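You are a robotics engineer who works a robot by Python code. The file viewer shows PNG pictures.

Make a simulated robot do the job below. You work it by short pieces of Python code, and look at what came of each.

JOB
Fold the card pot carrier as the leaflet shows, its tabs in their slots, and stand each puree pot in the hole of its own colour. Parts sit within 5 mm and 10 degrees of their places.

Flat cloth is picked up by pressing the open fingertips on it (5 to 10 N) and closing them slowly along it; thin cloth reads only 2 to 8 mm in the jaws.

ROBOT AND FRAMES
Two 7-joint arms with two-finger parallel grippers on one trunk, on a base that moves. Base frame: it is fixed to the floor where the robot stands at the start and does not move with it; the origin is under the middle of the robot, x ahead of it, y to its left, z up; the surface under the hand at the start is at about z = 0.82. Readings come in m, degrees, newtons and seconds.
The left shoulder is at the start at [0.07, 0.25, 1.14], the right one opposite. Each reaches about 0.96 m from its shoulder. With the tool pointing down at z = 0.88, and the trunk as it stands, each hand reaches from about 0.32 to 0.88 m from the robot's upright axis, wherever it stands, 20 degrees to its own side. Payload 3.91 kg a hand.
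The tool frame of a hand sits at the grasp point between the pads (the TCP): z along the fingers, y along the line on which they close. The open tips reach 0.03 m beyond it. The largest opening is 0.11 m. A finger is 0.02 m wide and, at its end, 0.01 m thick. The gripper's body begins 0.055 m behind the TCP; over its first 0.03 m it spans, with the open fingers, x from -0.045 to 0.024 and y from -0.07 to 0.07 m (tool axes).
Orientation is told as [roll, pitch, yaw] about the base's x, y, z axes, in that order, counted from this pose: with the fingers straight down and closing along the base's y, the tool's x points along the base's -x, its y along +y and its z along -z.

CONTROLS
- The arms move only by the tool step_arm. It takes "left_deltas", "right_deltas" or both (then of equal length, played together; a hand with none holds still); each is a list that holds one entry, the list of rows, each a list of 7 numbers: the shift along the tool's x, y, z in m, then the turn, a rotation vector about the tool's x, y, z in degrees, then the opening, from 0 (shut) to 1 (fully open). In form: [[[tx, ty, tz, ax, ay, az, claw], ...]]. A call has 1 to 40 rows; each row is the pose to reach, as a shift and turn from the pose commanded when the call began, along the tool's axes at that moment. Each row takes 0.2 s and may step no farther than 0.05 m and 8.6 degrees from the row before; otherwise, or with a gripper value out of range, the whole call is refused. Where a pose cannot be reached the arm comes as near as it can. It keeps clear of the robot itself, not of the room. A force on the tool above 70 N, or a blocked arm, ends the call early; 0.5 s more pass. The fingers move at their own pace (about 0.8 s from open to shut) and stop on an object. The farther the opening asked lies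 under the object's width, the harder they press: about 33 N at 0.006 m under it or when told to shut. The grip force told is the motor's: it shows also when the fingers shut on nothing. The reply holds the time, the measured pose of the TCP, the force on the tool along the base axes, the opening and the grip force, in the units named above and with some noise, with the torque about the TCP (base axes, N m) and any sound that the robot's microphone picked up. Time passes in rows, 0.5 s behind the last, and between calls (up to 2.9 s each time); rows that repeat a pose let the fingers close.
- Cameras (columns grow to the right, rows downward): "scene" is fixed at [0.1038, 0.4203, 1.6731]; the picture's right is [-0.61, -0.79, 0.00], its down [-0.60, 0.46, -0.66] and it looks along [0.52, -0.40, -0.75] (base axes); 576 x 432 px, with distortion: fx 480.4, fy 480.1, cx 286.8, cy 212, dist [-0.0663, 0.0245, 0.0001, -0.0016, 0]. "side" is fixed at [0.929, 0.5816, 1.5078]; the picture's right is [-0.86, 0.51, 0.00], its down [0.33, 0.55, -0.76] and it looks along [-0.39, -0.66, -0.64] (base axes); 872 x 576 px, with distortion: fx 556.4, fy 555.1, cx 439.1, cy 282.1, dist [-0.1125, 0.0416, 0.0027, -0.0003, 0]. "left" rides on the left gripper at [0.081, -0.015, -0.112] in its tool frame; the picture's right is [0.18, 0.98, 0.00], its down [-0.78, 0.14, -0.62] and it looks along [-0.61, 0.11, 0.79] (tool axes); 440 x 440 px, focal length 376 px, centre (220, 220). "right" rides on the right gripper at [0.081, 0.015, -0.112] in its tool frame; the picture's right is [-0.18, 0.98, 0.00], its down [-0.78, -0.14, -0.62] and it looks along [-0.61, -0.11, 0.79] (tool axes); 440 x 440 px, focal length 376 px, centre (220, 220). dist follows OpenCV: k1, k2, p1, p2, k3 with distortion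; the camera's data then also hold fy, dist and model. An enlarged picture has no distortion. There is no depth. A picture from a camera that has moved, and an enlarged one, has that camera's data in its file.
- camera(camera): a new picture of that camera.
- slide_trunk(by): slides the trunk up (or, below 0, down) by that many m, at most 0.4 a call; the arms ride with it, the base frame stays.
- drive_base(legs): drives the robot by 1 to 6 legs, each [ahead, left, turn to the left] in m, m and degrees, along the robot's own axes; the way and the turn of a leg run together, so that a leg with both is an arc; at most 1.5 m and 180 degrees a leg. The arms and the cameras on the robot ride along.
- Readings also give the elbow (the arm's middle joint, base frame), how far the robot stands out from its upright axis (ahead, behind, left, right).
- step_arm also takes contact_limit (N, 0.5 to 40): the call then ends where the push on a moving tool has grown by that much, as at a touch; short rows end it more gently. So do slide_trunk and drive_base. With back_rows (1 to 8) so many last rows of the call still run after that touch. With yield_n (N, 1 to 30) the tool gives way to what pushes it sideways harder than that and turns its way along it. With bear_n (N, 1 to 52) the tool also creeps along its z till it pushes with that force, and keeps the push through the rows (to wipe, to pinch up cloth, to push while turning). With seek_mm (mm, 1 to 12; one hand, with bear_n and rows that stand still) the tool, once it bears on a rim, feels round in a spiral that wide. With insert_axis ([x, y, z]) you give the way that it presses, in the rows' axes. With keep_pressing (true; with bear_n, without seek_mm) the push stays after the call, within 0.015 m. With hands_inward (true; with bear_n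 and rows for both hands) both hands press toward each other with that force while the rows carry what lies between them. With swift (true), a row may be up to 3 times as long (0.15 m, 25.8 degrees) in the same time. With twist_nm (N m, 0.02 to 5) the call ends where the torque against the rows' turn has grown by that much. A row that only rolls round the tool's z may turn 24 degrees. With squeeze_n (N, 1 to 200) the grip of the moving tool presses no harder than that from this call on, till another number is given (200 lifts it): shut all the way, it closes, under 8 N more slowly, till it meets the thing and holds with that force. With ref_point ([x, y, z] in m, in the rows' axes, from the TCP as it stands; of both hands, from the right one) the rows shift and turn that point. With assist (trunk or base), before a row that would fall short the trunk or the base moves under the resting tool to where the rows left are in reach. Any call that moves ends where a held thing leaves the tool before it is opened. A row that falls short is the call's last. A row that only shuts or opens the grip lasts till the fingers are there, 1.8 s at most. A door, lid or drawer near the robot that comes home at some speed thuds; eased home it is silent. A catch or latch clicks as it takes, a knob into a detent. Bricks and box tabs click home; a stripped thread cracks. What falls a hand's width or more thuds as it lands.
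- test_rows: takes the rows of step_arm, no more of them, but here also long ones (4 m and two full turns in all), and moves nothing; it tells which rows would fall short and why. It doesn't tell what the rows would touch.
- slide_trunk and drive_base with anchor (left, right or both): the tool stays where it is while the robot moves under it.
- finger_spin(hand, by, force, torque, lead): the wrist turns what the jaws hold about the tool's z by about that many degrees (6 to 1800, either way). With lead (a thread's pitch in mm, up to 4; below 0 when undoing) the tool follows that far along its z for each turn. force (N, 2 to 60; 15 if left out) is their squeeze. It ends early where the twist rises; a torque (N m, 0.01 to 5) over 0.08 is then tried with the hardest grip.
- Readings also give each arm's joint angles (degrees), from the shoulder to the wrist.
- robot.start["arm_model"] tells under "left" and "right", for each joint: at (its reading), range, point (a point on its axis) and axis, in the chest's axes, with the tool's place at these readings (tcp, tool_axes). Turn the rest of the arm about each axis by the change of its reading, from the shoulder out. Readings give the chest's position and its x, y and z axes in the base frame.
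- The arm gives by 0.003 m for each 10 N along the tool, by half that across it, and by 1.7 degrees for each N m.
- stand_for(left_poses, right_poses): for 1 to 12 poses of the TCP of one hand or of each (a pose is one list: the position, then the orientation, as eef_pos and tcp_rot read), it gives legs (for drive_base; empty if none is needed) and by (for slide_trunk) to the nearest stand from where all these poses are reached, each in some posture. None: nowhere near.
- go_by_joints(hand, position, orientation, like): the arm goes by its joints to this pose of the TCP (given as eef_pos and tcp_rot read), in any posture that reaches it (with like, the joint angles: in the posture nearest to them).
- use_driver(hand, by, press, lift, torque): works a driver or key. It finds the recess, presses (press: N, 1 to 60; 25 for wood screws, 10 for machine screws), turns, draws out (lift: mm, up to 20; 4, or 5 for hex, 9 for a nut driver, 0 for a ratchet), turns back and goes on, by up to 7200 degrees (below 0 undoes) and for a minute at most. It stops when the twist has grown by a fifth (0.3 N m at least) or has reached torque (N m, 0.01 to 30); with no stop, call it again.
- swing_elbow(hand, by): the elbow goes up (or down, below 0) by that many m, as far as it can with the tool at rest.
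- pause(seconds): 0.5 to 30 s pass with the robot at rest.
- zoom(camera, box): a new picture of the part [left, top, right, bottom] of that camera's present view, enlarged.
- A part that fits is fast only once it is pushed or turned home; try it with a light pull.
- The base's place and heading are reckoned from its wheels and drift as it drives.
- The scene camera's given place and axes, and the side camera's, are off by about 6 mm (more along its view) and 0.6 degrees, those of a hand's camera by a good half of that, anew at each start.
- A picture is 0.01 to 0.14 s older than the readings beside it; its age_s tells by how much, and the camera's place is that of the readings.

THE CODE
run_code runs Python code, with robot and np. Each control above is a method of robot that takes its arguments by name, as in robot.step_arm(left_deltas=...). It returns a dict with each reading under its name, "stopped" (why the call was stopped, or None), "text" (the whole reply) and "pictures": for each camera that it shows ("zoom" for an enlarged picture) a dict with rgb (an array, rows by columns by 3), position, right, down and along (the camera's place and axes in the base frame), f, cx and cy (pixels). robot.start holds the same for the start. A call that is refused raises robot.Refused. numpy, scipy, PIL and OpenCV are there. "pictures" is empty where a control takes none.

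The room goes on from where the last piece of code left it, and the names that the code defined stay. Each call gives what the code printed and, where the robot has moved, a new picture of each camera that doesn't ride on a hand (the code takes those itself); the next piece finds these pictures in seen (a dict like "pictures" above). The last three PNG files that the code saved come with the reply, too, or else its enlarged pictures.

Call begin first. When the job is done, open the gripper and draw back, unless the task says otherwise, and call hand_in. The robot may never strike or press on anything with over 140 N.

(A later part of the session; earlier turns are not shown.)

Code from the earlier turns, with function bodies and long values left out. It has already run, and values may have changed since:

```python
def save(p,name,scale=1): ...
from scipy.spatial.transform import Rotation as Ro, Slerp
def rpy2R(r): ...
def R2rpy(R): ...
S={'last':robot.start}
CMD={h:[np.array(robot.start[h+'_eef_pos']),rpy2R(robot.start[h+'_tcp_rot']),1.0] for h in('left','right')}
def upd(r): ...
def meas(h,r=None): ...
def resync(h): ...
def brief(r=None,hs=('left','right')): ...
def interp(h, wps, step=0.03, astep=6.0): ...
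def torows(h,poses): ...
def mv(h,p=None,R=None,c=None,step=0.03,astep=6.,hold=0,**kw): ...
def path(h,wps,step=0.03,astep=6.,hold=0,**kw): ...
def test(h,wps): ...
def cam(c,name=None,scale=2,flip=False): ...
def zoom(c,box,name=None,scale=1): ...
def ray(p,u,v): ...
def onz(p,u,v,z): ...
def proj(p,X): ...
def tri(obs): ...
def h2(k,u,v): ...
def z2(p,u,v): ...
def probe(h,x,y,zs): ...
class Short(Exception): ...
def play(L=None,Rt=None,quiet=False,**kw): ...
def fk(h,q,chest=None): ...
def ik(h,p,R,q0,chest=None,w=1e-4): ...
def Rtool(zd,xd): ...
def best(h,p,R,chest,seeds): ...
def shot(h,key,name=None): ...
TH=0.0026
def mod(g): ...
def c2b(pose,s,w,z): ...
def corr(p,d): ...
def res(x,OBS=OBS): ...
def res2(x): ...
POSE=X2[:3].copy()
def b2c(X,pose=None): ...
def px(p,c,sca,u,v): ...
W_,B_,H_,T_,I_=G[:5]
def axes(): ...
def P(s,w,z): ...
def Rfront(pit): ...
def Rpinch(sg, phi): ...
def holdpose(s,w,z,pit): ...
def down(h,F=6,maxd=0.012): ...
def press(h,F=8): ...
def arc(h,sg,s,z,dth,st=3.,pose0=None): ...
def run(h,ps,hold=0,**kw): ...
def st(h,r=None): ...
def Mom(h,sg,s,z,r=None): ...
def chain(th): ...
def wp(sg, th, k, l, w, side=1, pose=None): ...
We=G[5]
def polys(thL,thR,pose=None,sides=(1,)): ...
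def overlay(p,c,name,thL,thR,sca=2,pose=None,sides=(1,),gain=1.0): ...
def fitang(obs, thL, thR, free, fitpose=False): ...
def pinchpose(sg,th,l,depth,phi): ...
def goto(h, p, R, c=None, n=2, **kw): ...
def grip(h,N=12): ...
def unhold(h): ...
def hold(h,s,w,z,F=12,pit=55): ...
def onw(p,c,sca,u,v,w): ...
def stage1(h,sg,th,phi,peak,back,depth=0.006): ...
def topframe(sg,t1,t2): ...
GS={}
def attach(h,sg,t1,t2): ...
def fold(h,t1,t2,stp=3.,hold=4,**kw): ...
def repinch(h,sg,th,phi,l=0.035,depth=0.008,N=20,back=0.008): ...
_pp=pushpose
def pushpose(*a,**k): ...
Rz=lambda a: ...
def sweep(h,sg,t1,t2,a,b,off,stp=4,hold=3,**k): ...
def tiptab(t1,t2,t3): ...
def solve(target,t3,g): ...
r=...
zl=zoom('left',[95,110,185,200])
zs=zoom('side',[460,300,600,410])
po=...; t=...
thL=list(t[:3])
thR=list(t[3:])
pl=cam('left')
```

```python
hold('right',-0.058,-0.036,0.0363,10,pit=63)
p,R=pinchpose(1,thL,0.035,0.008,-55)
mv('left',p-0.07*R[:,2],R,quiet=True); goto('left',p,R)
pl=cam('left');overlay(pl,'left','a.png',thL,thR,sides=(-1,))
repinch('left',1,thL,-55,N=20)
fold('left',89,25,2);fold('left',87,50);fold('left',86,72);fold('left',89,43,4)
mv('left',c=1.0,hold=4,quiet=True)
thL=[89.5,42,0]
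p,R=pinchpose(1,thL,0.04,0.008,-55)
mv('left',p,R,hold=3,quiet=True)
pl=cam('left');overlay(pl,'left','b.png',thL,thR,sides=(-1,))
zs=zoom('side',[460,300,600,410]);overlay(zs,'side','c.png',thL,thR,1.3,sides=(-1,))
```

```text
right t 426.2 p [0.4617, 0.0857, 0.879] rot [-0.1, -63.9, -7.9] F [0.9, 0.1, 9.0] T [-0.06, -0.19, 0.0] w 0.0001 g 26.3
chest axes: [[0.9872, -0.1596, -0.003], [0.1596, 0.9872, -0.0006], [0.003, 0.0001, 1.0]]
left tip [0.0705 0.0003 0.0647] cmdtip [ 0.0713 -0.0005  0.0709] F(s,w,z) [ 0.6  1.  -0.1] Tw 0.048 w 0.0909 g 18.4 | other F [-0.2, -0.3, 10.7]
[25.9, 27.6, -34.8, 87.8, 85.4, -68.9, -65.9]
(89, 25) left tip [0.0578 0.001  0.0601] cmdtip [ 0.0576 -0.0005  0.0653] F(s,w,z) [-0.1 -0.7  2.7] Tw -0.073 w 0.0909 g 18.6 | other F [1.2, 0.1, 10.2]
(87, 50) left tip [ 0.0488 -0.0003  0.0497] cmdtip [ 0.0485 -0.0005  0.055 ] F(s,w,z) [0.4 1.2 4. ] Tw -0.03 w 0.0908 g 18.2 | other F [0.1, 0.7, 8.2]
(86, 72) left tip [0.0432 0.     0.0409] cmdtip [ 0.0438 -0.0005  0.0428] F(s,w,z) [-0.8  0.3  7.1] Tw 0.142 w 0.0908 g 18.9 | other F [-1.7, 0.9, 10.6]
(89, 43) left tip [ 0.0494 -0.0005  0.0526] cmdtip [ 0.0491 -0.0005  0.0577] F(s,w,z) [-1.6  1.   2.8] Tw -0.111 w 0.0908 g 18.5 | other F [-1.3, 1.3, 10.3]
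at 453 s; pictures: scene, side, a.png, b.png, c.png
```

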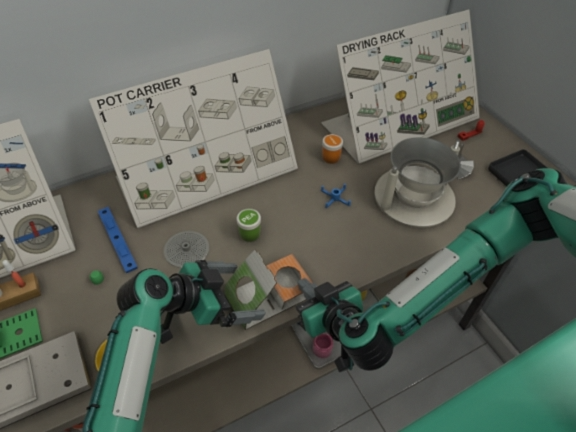

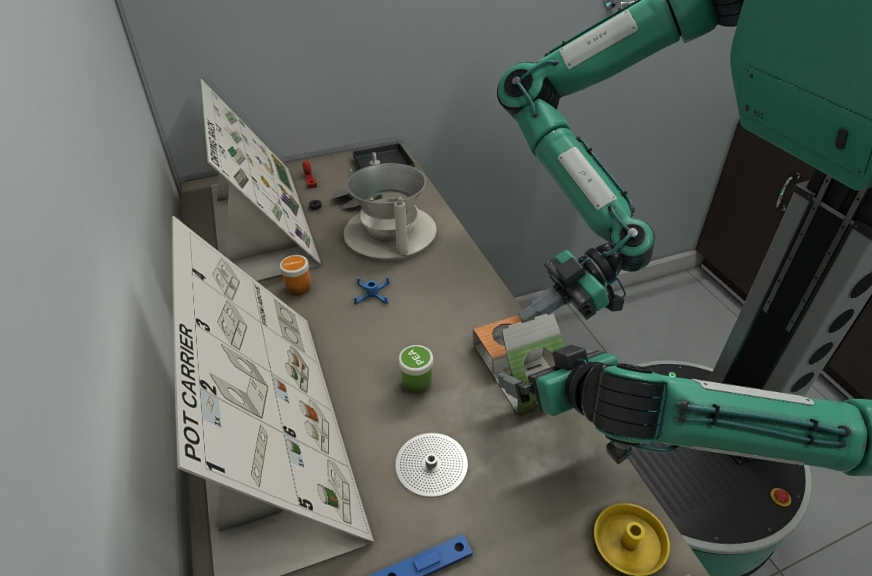

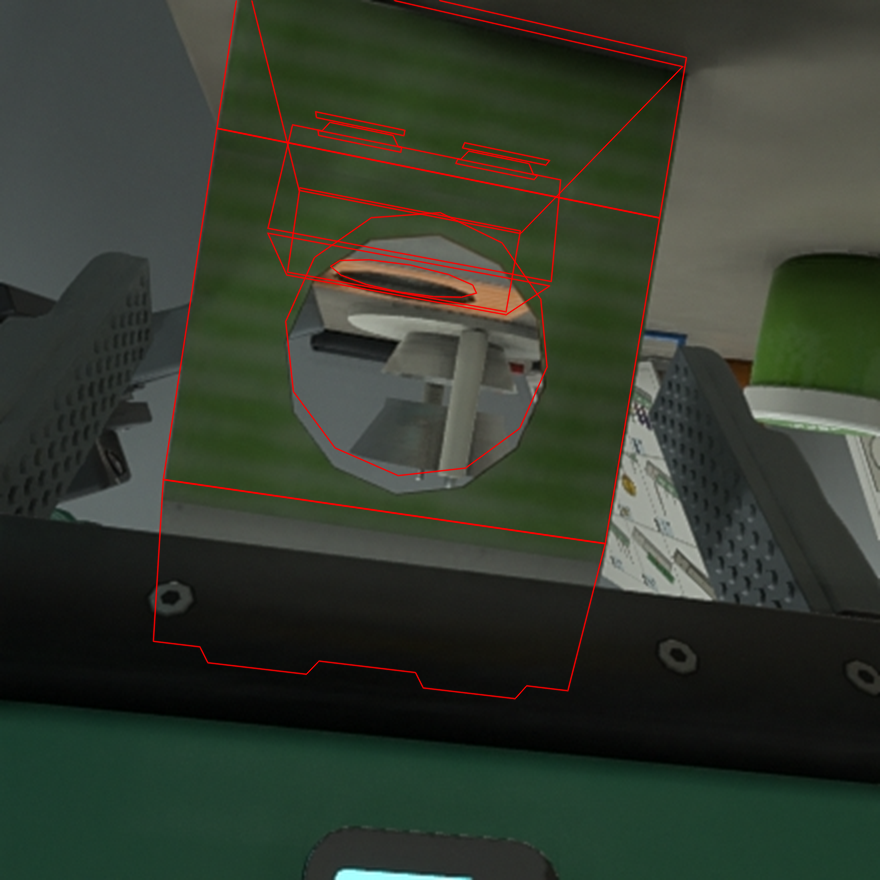

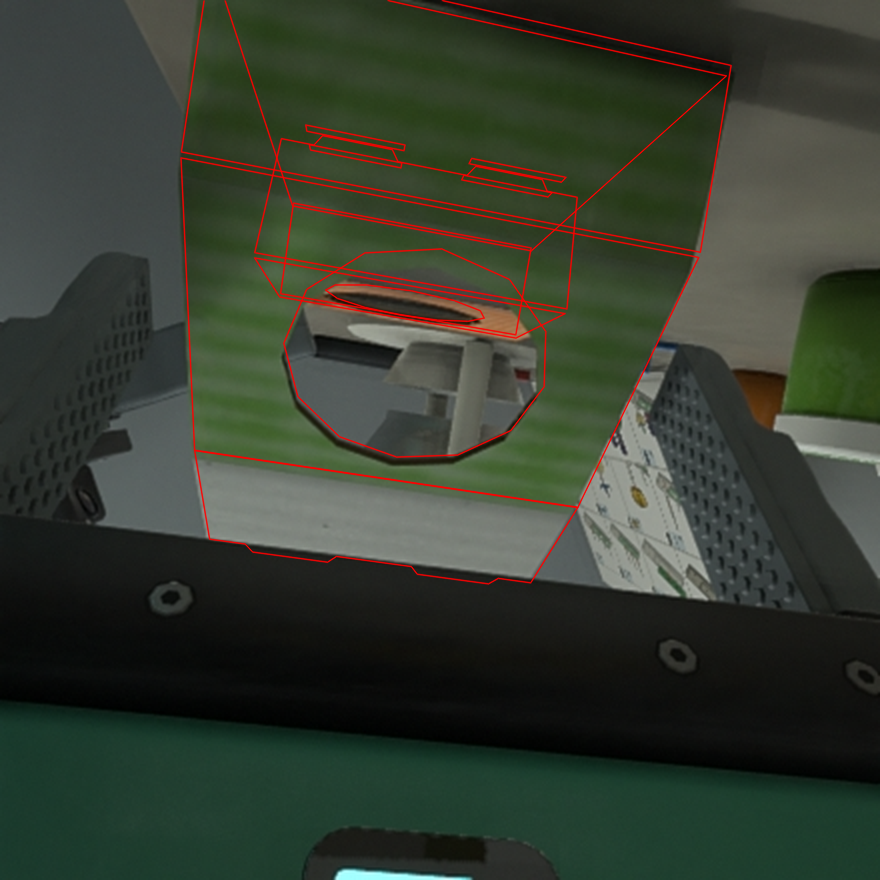

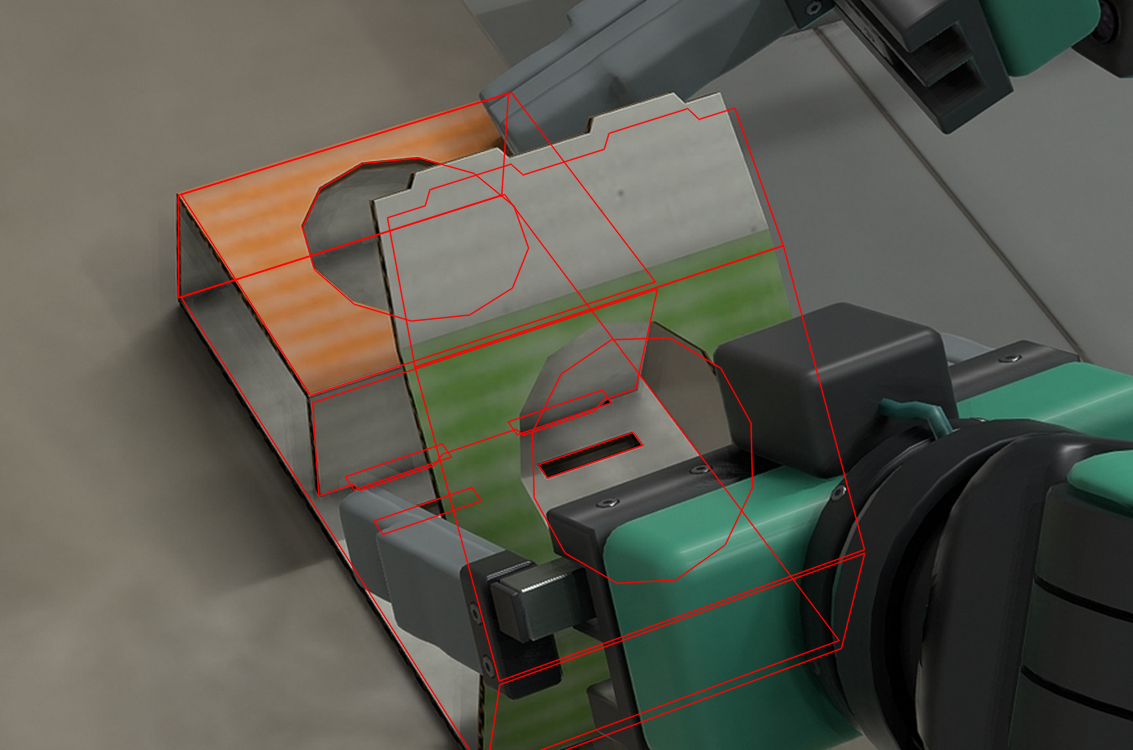

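```python
t,po=fitang([(zs,'side',1.3,(374,202),(1,2,I_,We/2,-1)),(zs,'side',1.3,(721,93),(1,2,I_,-We/2,-1)),(zs,'side',1.3,(398,352),(1,2,0,W_/2,-1)),(zs,'side',1.3,(768,229),(1,2,0,-W_/2,-1))],[95,35,0],thR,[0,1,2])
t,po=fitang([(pl,'left',2,(194,452),(1,2,0,-W_/2,-1)),(pl,'left',2,(579,511),(1,2,0,W_/2,-1)),(pl,'left',2,(181,177),(1,1,0,-W_/2,-1)),(pl,'left',2,(693,273),(1,1,0,W_/2,-1))],[95,35,0],thR,[0,1])
mv('left',hold=4,quiet=True); print(CMD['left'][0],R2rpy(CMD['left'][1]),meas('left')[0],S['last']['left_tcp_rot'])
pr=cam('right');overlay(pr,'right','a.png',list(t[:3]),thR,sides=(-1,),gain=1.3)
```

```text
angles [98.8 33.7 -2.9 85.5 95.3 86.2] pose [ 0.5274  0.1351 -7.857 ] res [ 0.6  0.1 -0.5  0.4  2.  -1.7 -1.5  1.1]
angles [96.1 33.8  0.  85.5 95.3 86.2] pose [ 0.5274  0.1351 -7.857 ] res [  1.6   1.8  -5.2  -1.1   5.  -13.5  -3.9 -13.1]
[0.5369 0.2033 0.8979] [  0.    -55.    -97.857] [0.5375 0.2039 0.8908] [-1.3, -54.7, -96.7]
at 454 s; pictures: scene, side, a.png
```

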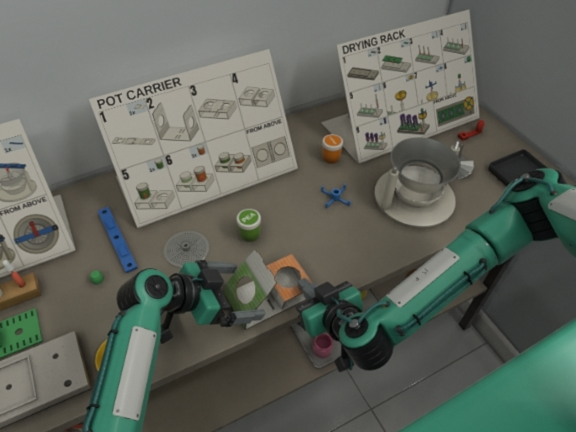

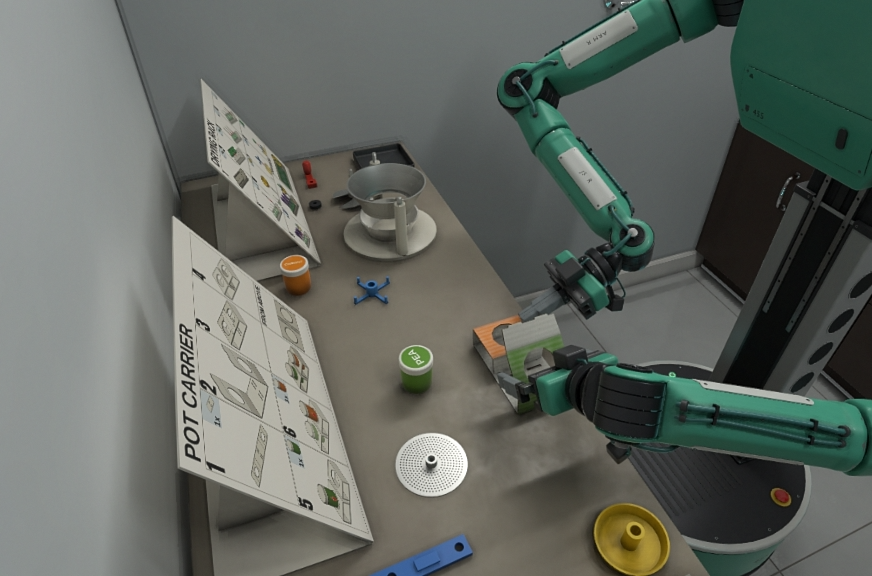

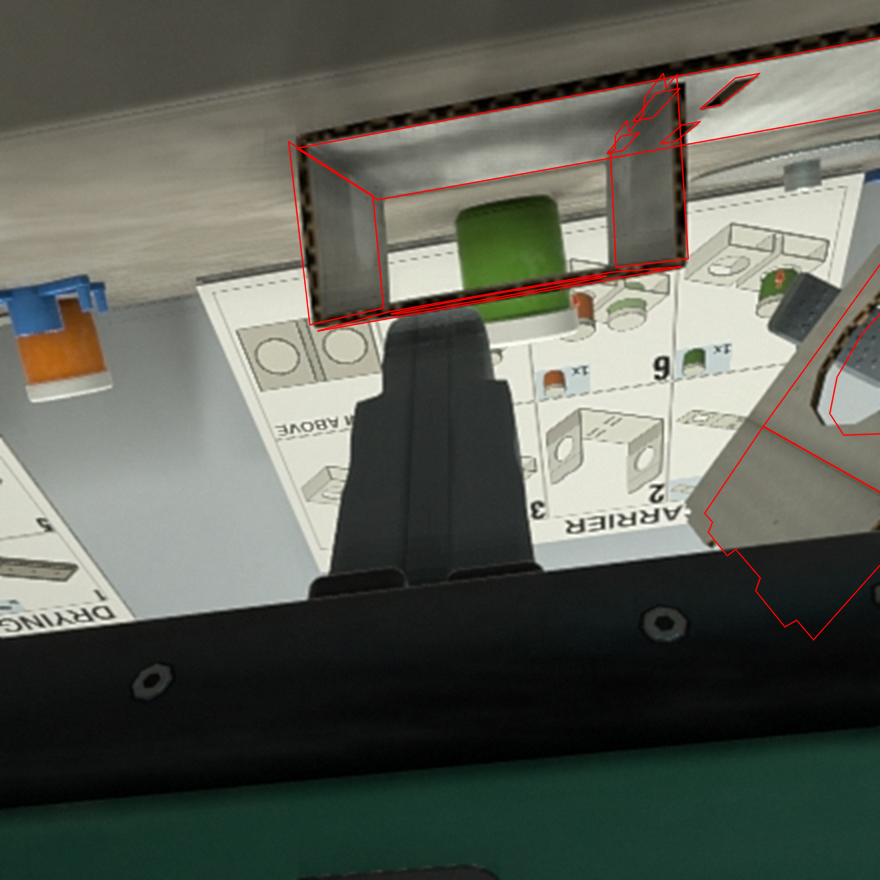

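```python
def sync(h):
    mv(h,hold=3,quiet=True); resync(h)
def attach(h,sg,t1,t2):
    o,Q=topframe(sg,t1,t2); p,R=meas(h); GS[h]=dict(sg=sg,t=np.array([t1,t2],float),p=Q.T@(p-o),R=Q.T@CMD[h][1],off=CMD[h][0]-p)
def fold(h,t1,t2,stp=3.,hold=4,**kw):
    g=GS[h]; a=g['t'].copy(); b=np.array([t1,t2],float); n=max(1,int(np.ceil(max(abs((b-a).sum()),np.abs(b-a).max())/stp))); ps=[]
    for i in range(1,n+1):
        o,Q=topframe(g['sg'],*(a+(b-a)*i/n)); ps.append((o+Q@g['p']+g['off'],Q@g['R'],CMD[h][2]))
    r=run(h,ps,hold=hold,quiet=True,**kw); g['t']=b; print((t1,t2),end=' ');st(h); return r
sync('left')
thL=[97.8,33.5,-1]; thR=[87.5,93,88]
repinch('left',1,thL,-55,l=0.04,N=22)
fold('left',92,55);fold('left',84,78);fold('left',79,94,2)
pr=cam('right');overlay(pr,'right','a.png',[79,94,0],thR,sides=(-1,),gain=1.3)
zs=zoom('side',[460,300,600,410]);overlay(zs,'side','b.png',[79,94,0],thR,1.3,sides=(-1,))
```

```text
left tip [0.0389 0.0005 0.0581] cmdtip [0.039  0.0003 0.0576] F(s,w,z) [0.5 0.1 1.3] Tw 0.042 w 0.091 g 19.1 | other F [-0.2, -0.5, 10.2]
[26.7, 24.5, -36.7, 86.3, 83.2, -67.3, -65.5]
(92, 55) left tip [0.0359 0.0002 0.0499] cmdtip [0.0373 0.0003 0.048 ] F(s,w,z) [-2.6  0.5  0.7] Tw -0.169 w 0.091 g 19.1 | other F [0.0, 0.7, 10.8]
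(84, 78) left tip [0.0373 0.0003 0.0389] cmdtip [0.0398 0.0003 0.0373] F(s,w,z) [-2.8  1.   1.2] Tw -0.165 w 0.091 g 19.1 | other F [0.0, 1.0, 10.5]
(79, 94) left tip [0.0418 0.001  0.0305] cmdtip [0.0428 0.0003 0.0291] F(s,w,z) [-1.6  1.6  1.3] Tw -0.06 w 0.091 g 19.3 | other F [0.1, 1.0, 10.6]
at 468 s; pictures: scene, side, a.png, b.png
```

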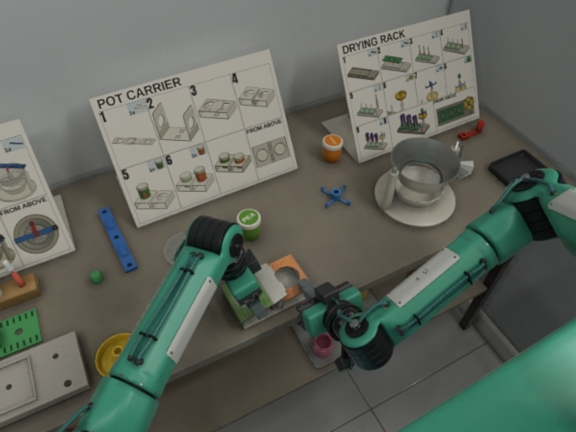

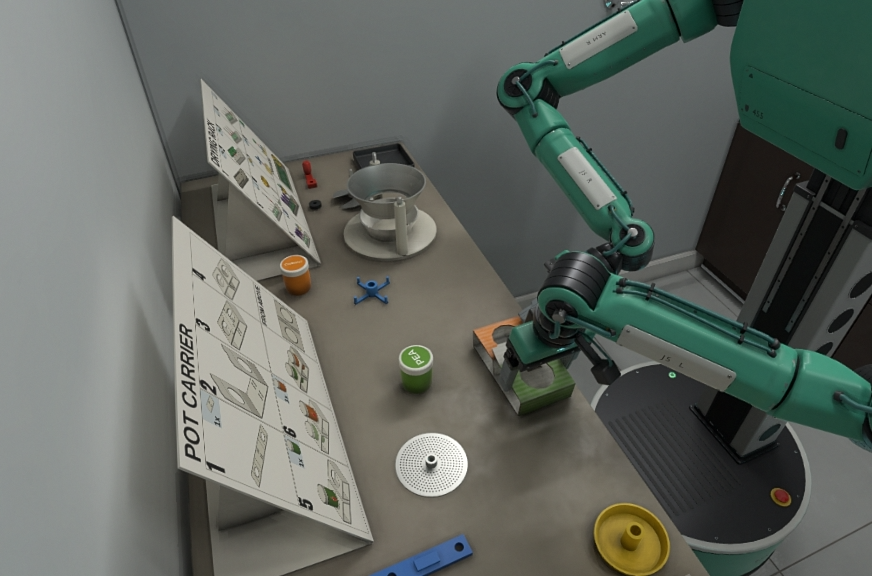

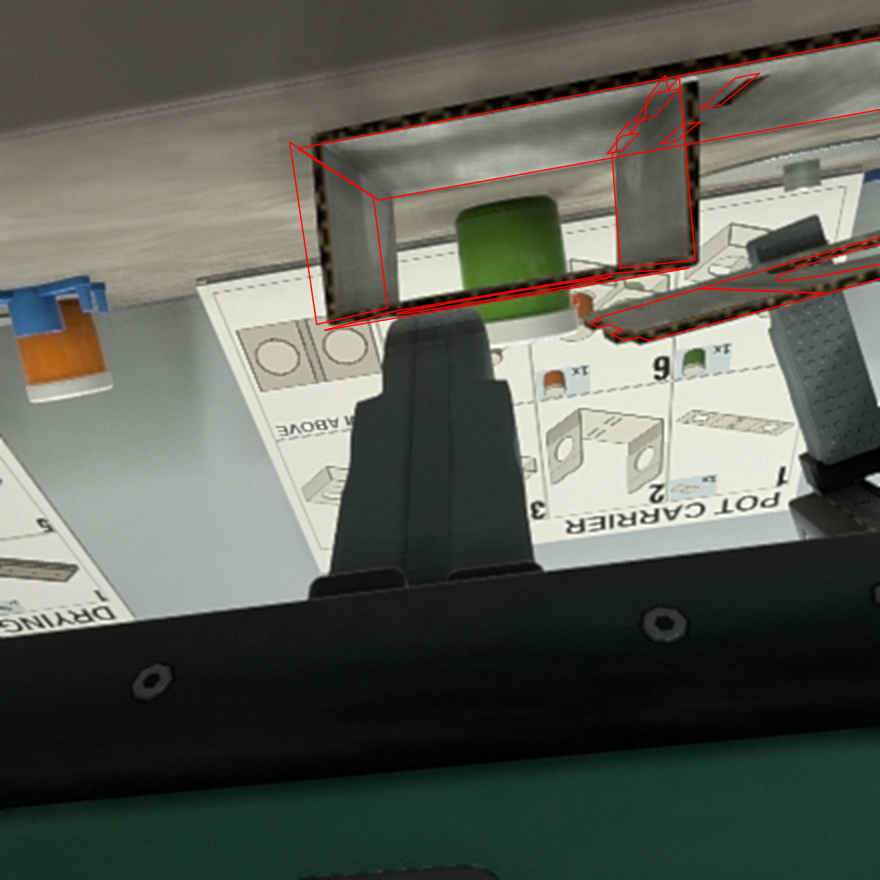

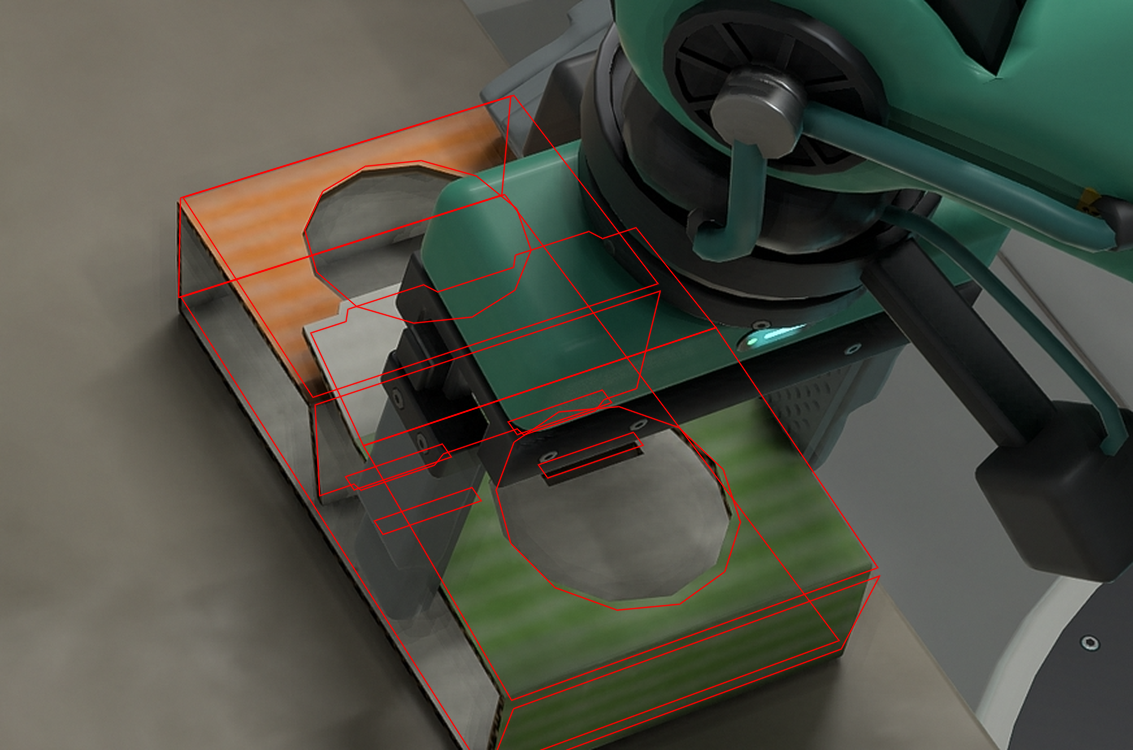

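```python
t,po=fitang([(zs,'side',1.3,(303,329),(1,2,I_,We/2,-1)),(zs,'side',1.3,(362,452),(1,2,0,W_/2,-1)),(zs,'side',1.3,(501,689),(1,1,0,W_/2,-1)),(zs,'side',1.3,(868,563),(1,1,0,-W_/2,-1)),(zs,'side',1.3,(842,654),(1,0,0,-W_/2,-1)),
(zs,'side',1.3,(549,486),('b',.0095,-.0089)),(zs,'side',1.3,(643,453),('b',.0095,-.0348)),(zs,'side',1.3,(177,203),(-1,1,0,W_/2,-1)),(zs,'side',1.3,(321,502),(-1,2,I_,We/2,-1))],[85,88,0],[87,93.5,87.5],[0,1,2,3],True)
print(b2c(np.r_[po[:2],0]))
```

```text
angles [ 85.7  90.6 -10.6  86.3  93.5  87.5] pose [ 0.5287  0.1371 -7.7014] res [ 1.   0.  -7.9 -0.9  2.9  4.3  1.6 -2.8  0.7  1.9 -1.1 -1.   0.3 -1.   3.7 -0.3 -1.3 -1.1]
[ 0.0021  0.001  -0.8204]
at 468 s; pictures: none, as the robot has not moved
```

```python
POSE[:]=po
attach('left',1,86,87.3)
fold('left',78,99,2)
pr=cam('right');overlay(pr,'right','a.png',[78,99,0],thR,sides=(-1,),gain=1.3)
fold('left',88,75,3); fold('left',87,55,3)
unhold('right'); sync('right'); st('left')
thL=[87,55,0]
pl=cam('left');overlay(pl,'left','b.png',thL,thR,sides=(-1,))
zs=zoom('side',[460,300,600,410]);overlay(zs,'side','c.png',thL,thR,1.3,sides=(-1,))
```

```text
(78, 99) left tip [ 0.0436 -0.0011  0.0288] cmdtip [ 0.0457 -0.0006  0.0259] F(s,w,z) [-2.1  1.1  0.3] Tw -0.132 w 0.091 g 18.8 | other F [-0.6, 0.1, 11.7]
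(88, 75) left tip [ 0.0378 -0.0019  0.0381] cmdtip [ 0.0394 -0.0006  0.0363] F(s,w,z) [0.8 1.7 1.1] Tw 0.013 w 0.091 g 19.7 | other F [-0.6, 0.1, 11.4]
(87, 55) left tip [ 0.0423 -0.0015  0.0522] cmdtip [ 0.0436 -0.0006  0.0503] F(s,w,z) [-0.7 -0.5  2.7] Tw 0.023 w 0.091 g 19.5 | other F [0.2, 0.2, 11.0]
left tip [0.0439 0.0011 0.052 ] cmdtip [ 0.0436 -0.0006  0.0503] F(s,w,z) [-0.  -0.8  3.3] Tw 0.089 w 0.091 g 19.5 | other F [0.6, 0.0, 0.2]
at 478 s; pictures: scene, side, a.png, b.png, c.png
```

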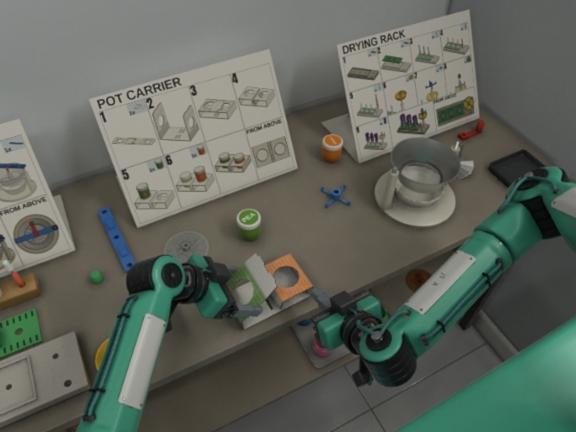

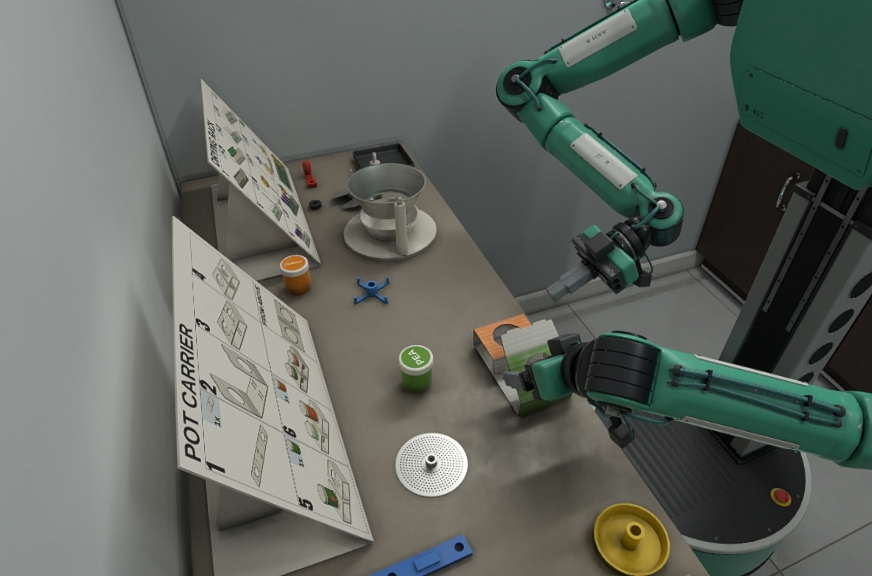

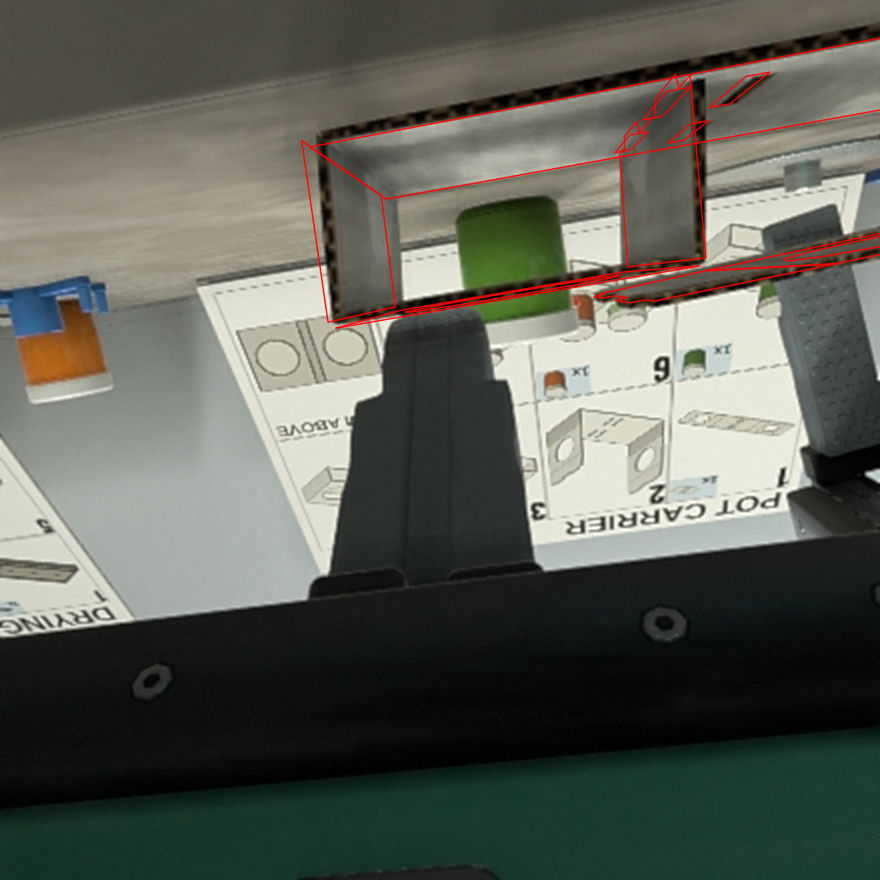

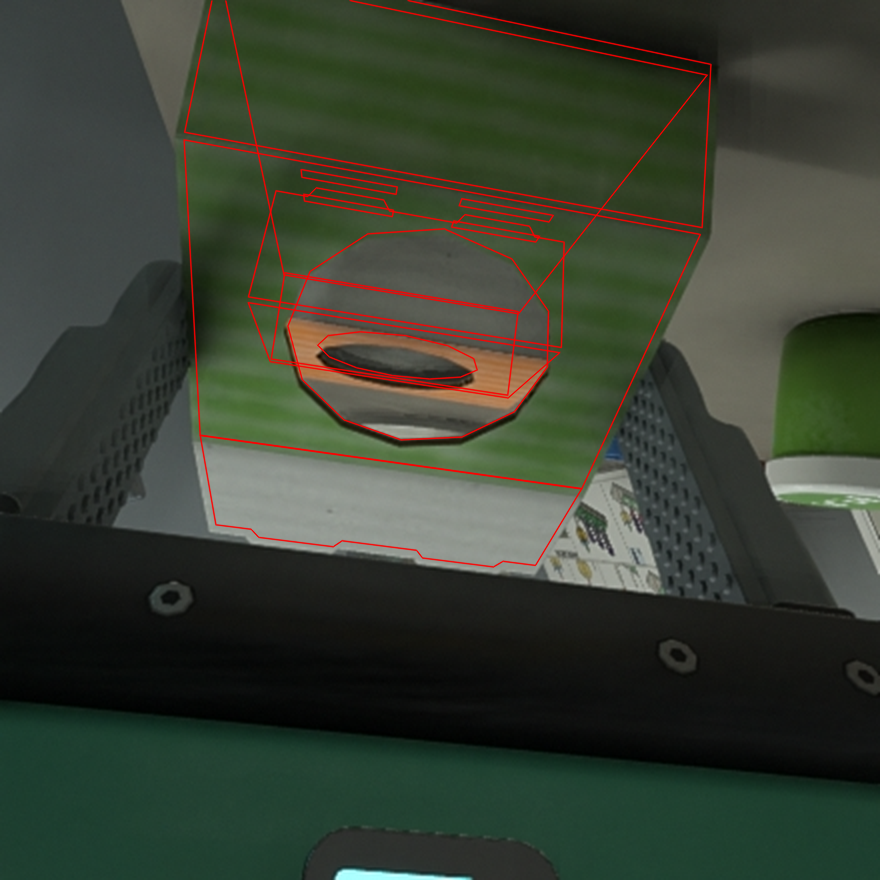

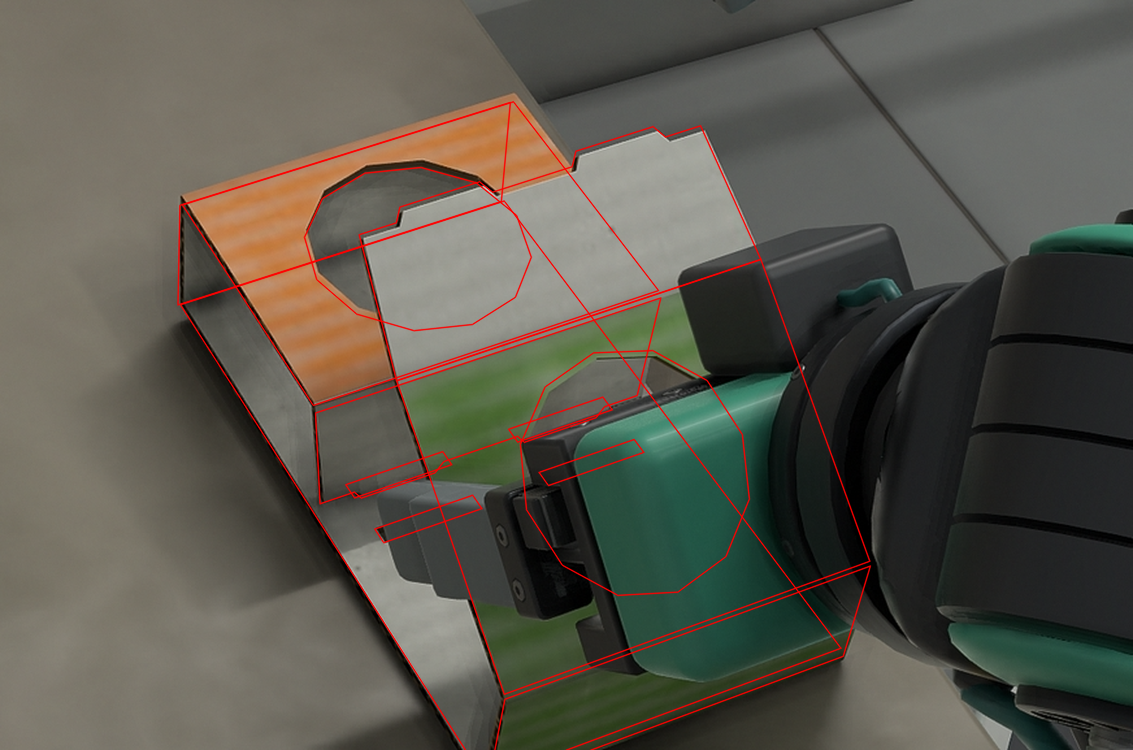

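```python
es,ew=axes()
p,R=_pp(1,87,55,-10,w=-0.10,l=0.028)
mv('right',p,R,quiet=True); print(S['last']['right_joint angles'],S['last']['right_elbow'])
q=np.array(S['last']['right_joint angles']); q2=q.copy(); q2[6]-=10
sgn=np.sign(Ro.from_matrix(fk('right',q)[1].T@fk('right',q2)[1]).as_rotvec()[2]); print(sgn)
path('right',[(p,R@Rz(sgn*90),0),(p,R@Rz(sgn*180),0)],astep=8,quiet=True); print(S['last']['right_joint angles'],S['last']['right_elbow'])
sync('right')
test('right',[(*pushpose(1,87,55,t3,l=0.028),0) for t3 in(-10,20,50,80,110,138)])
goto('right',*pushpose(1,87,55,-14,w=-0.06,l=0.028))
pr=cam('right');overlay(pr,'right','a.png',thL,thR,sides=(-1,))
brief()
```

```text
[46.1, 14.9, -112.6, 105.9, -48.6, -104.7, 68.2] [0.2442, -0.1617, 1.0399]
-1.0
[40.3, 16.9, -106.2, 105.7, -54.0, -99.7, -115.6] [0.2107, -0.1712, 1.016]
every row is in reach
left t 489.9 p [0.5387, 0.2015, 0.8937] rot [-0.3, -44.6, -97.5] F [-0.1, 0.2, 2.8] T [0.09, 0.16, -0.04] w 0.091 g 19.3
right t 489.9 p [0.442, 0.1641, 0.9294] rot [89.8, 49.8, -97.8] F [0.5, 0.8, 0.5] T [0.0, -0.01, 0.01] w 0.0001 g 25.5
at 490 s; pictures: scene, side, a.png
```

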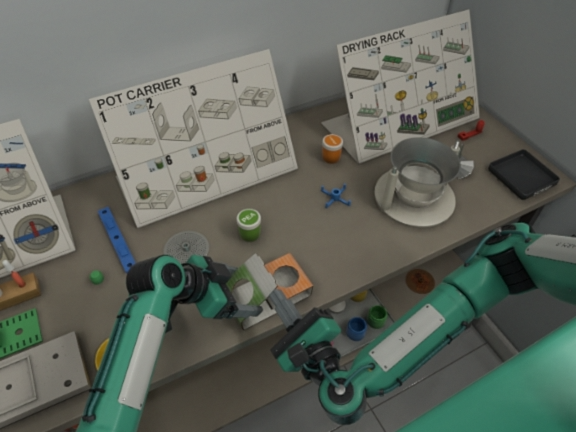

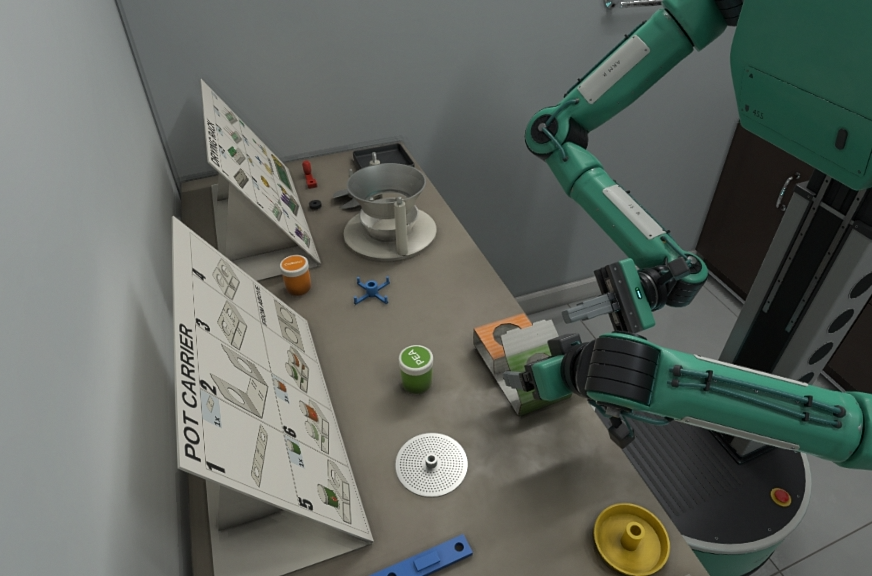

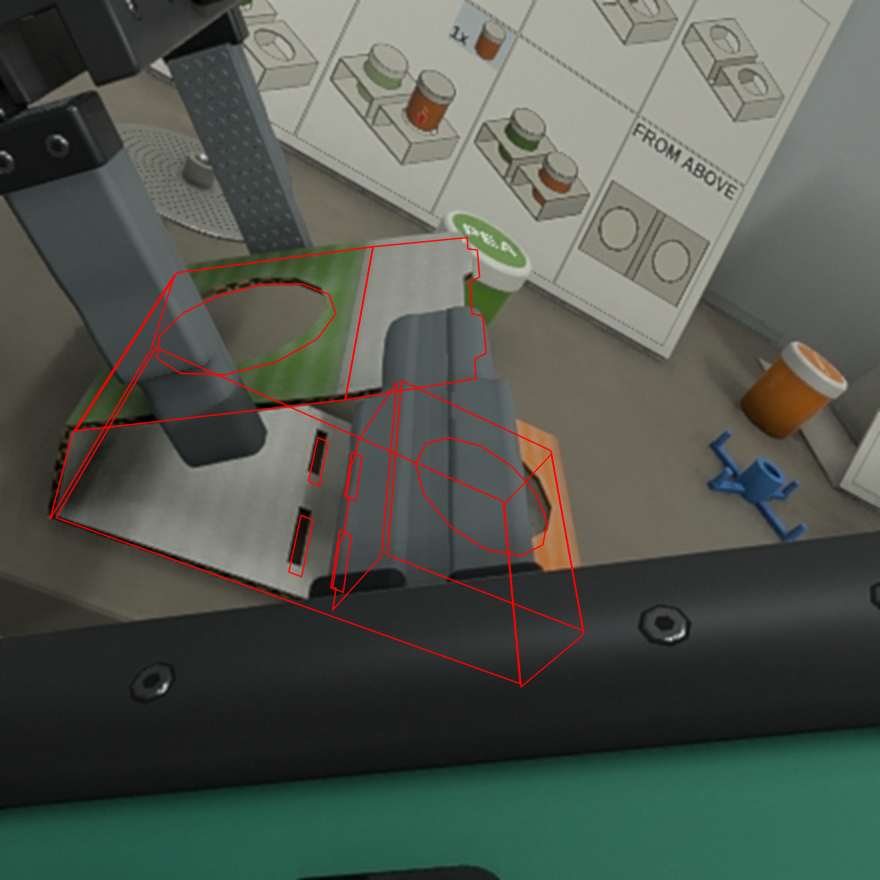

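```python
K=dict(l=0.027,w=-0.026)
p,R=pushpose(1,87,55,-14,**K); goto('right',p,R,step=0.01); off=CMD['right'][0]-p+0.001*es; st('right')
for a,b in((-14,30),(30,70),(70,100),(100,122),(122,137)):
    sweep('right',1,87,55,a,b,off,**K)
    if np.linalg.norm(S['last']['right_contact_force'])>8: break
pr=cam('right');overlay(pr,'right','a.png',[87,55,b-3],thR,sides=(-1,))
sweep('right',1,87,55,b,75,off,stp=5,**K)
mv('right',CMD['right'][0]-0.04*ew,hold=3,quiet=True)
pr=cam('right');overlay(pr,'right','b.png',[87,55,92],thR,sides=(-1,))
```

```text
right tip [ 0.0165 -0.026   0.1065] cmdtip [ 0.0165 -0.0251  0.1074] F(s,w,z) [-0.6 -0.1  0. ] Tw 0.02 w 0.0001 g 25.8 | other F [-0.3, 0.8, 3.7]
30 right tip [-0.0041 -0.0257  0.0923] cmdtip [-0.0016 -0.0251  0.0932] F(s,w,z) [-0.1  0.8  3. ] Tw -0.04 w 0.0001 g 25.7 | other F [-0.5, -0.9, 0.6]
70 right tip [-0.0057 -0.0245  0.0707] cmdtip [-0.0059 -0.0251  0.0718] F(s,w,z) [-1.  -0.6  1.6] Tw -0.036 w 0.0001 g 26.0 | other F [-0.3, 1.5, -0.1]
100 right tip [-0.0003 -0.0267  0.0566] cmdtip [ 0.0008 -0.0251  0.0568] F(s,w,z) [-1.4  0.3  0.1] Tw 0.005 w 0.0001 g 25.7 | other F [-0.6, 2.1, 0.3]
122 right tip [ 0.0098 -0.0259  0.0476] cmdtip [ 0.01   -0.0251  0.0489] F(s,w,z) [-1.8 -0.5 -0.5] Tw -0.034 w 0.0001 g 25.8 | other F [0.9, 1.7, 0.8]
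137 right tip [ 0.0153 -0.0253  0.0444] cmdtip [ 0.0177 -0.0251  0.0458] F(s,w,z) [-2.1  0.3 -1.5] Tw 0.01 w 0.0001 g 25.5 | other F [0.8, 1.8, 1.1]
75 right tip [-0.0059 -0.0268  0.0681] cmdtip [-0.0053 -0.0251  0.0691] F(s,w,z) [ 0.4 -0.1  0.4] Tw 0.031 w 0.0001 g 25.6 | other F [-0.2, 0.2, -0.4]
at 509 s; pictures: scene, side, a.png, b.png
```

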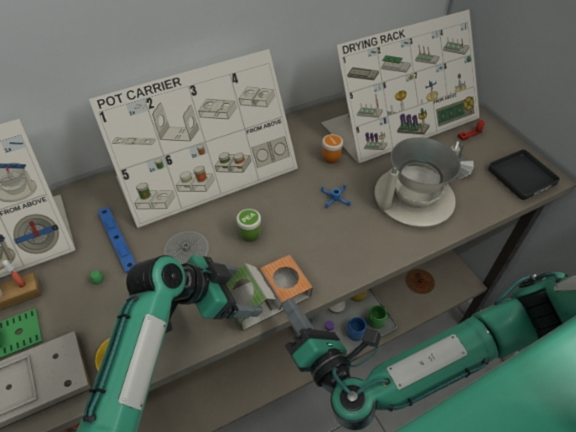

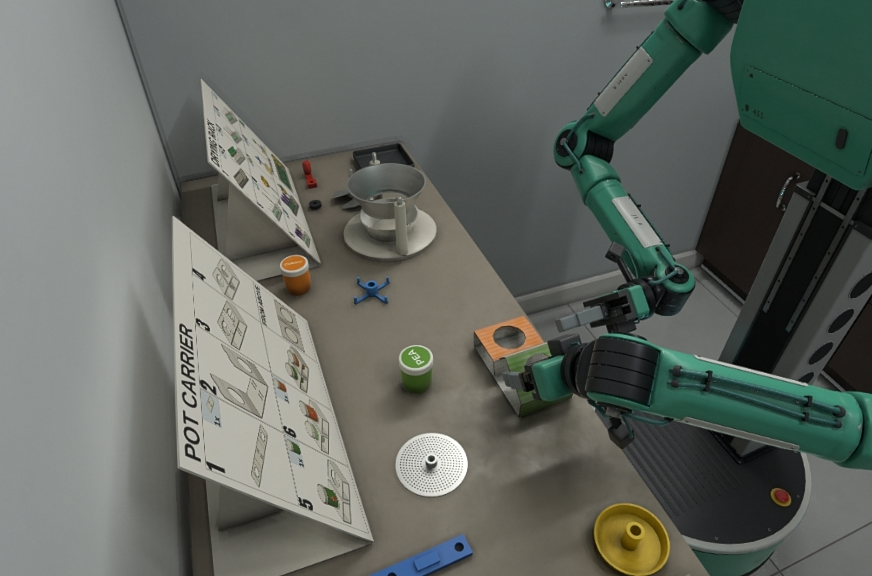

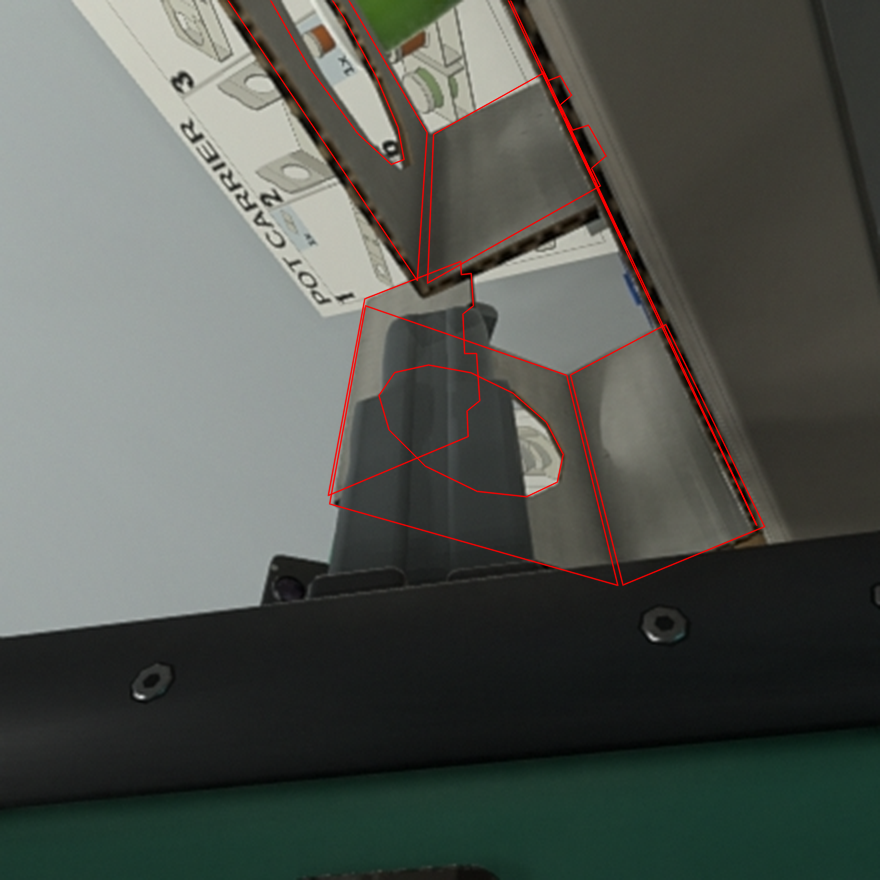

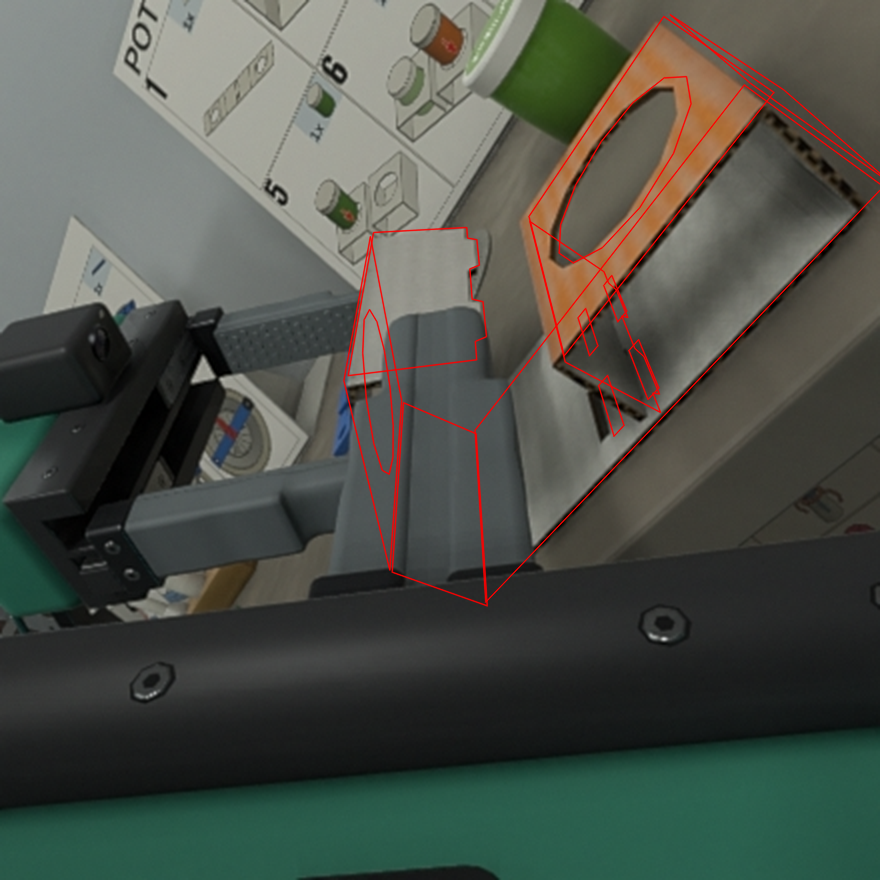

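```python
mv('right',CMD['right'][0]-0.045*ew+[0,0,0.01],hold=2,quiet=True)
p,R=holdpose(-0.035,-0.036,0.0363+0.008,60)
mv('right',p-0.06*ew+[0,0,0.03],R,0.0,quiet=True); print(S['last']['right_joint angles']); sync('right')
zs=zoom('side',[460,300,600,410]);save(zs,'a.png',1.3)
pr=cam('right','b.png')
```

```text
[4.0, 15.7, -54.9, 117.9, -37.5, -72.9, 57.8]
at 516 s; pictures: scene, side, a.png, b.png
```

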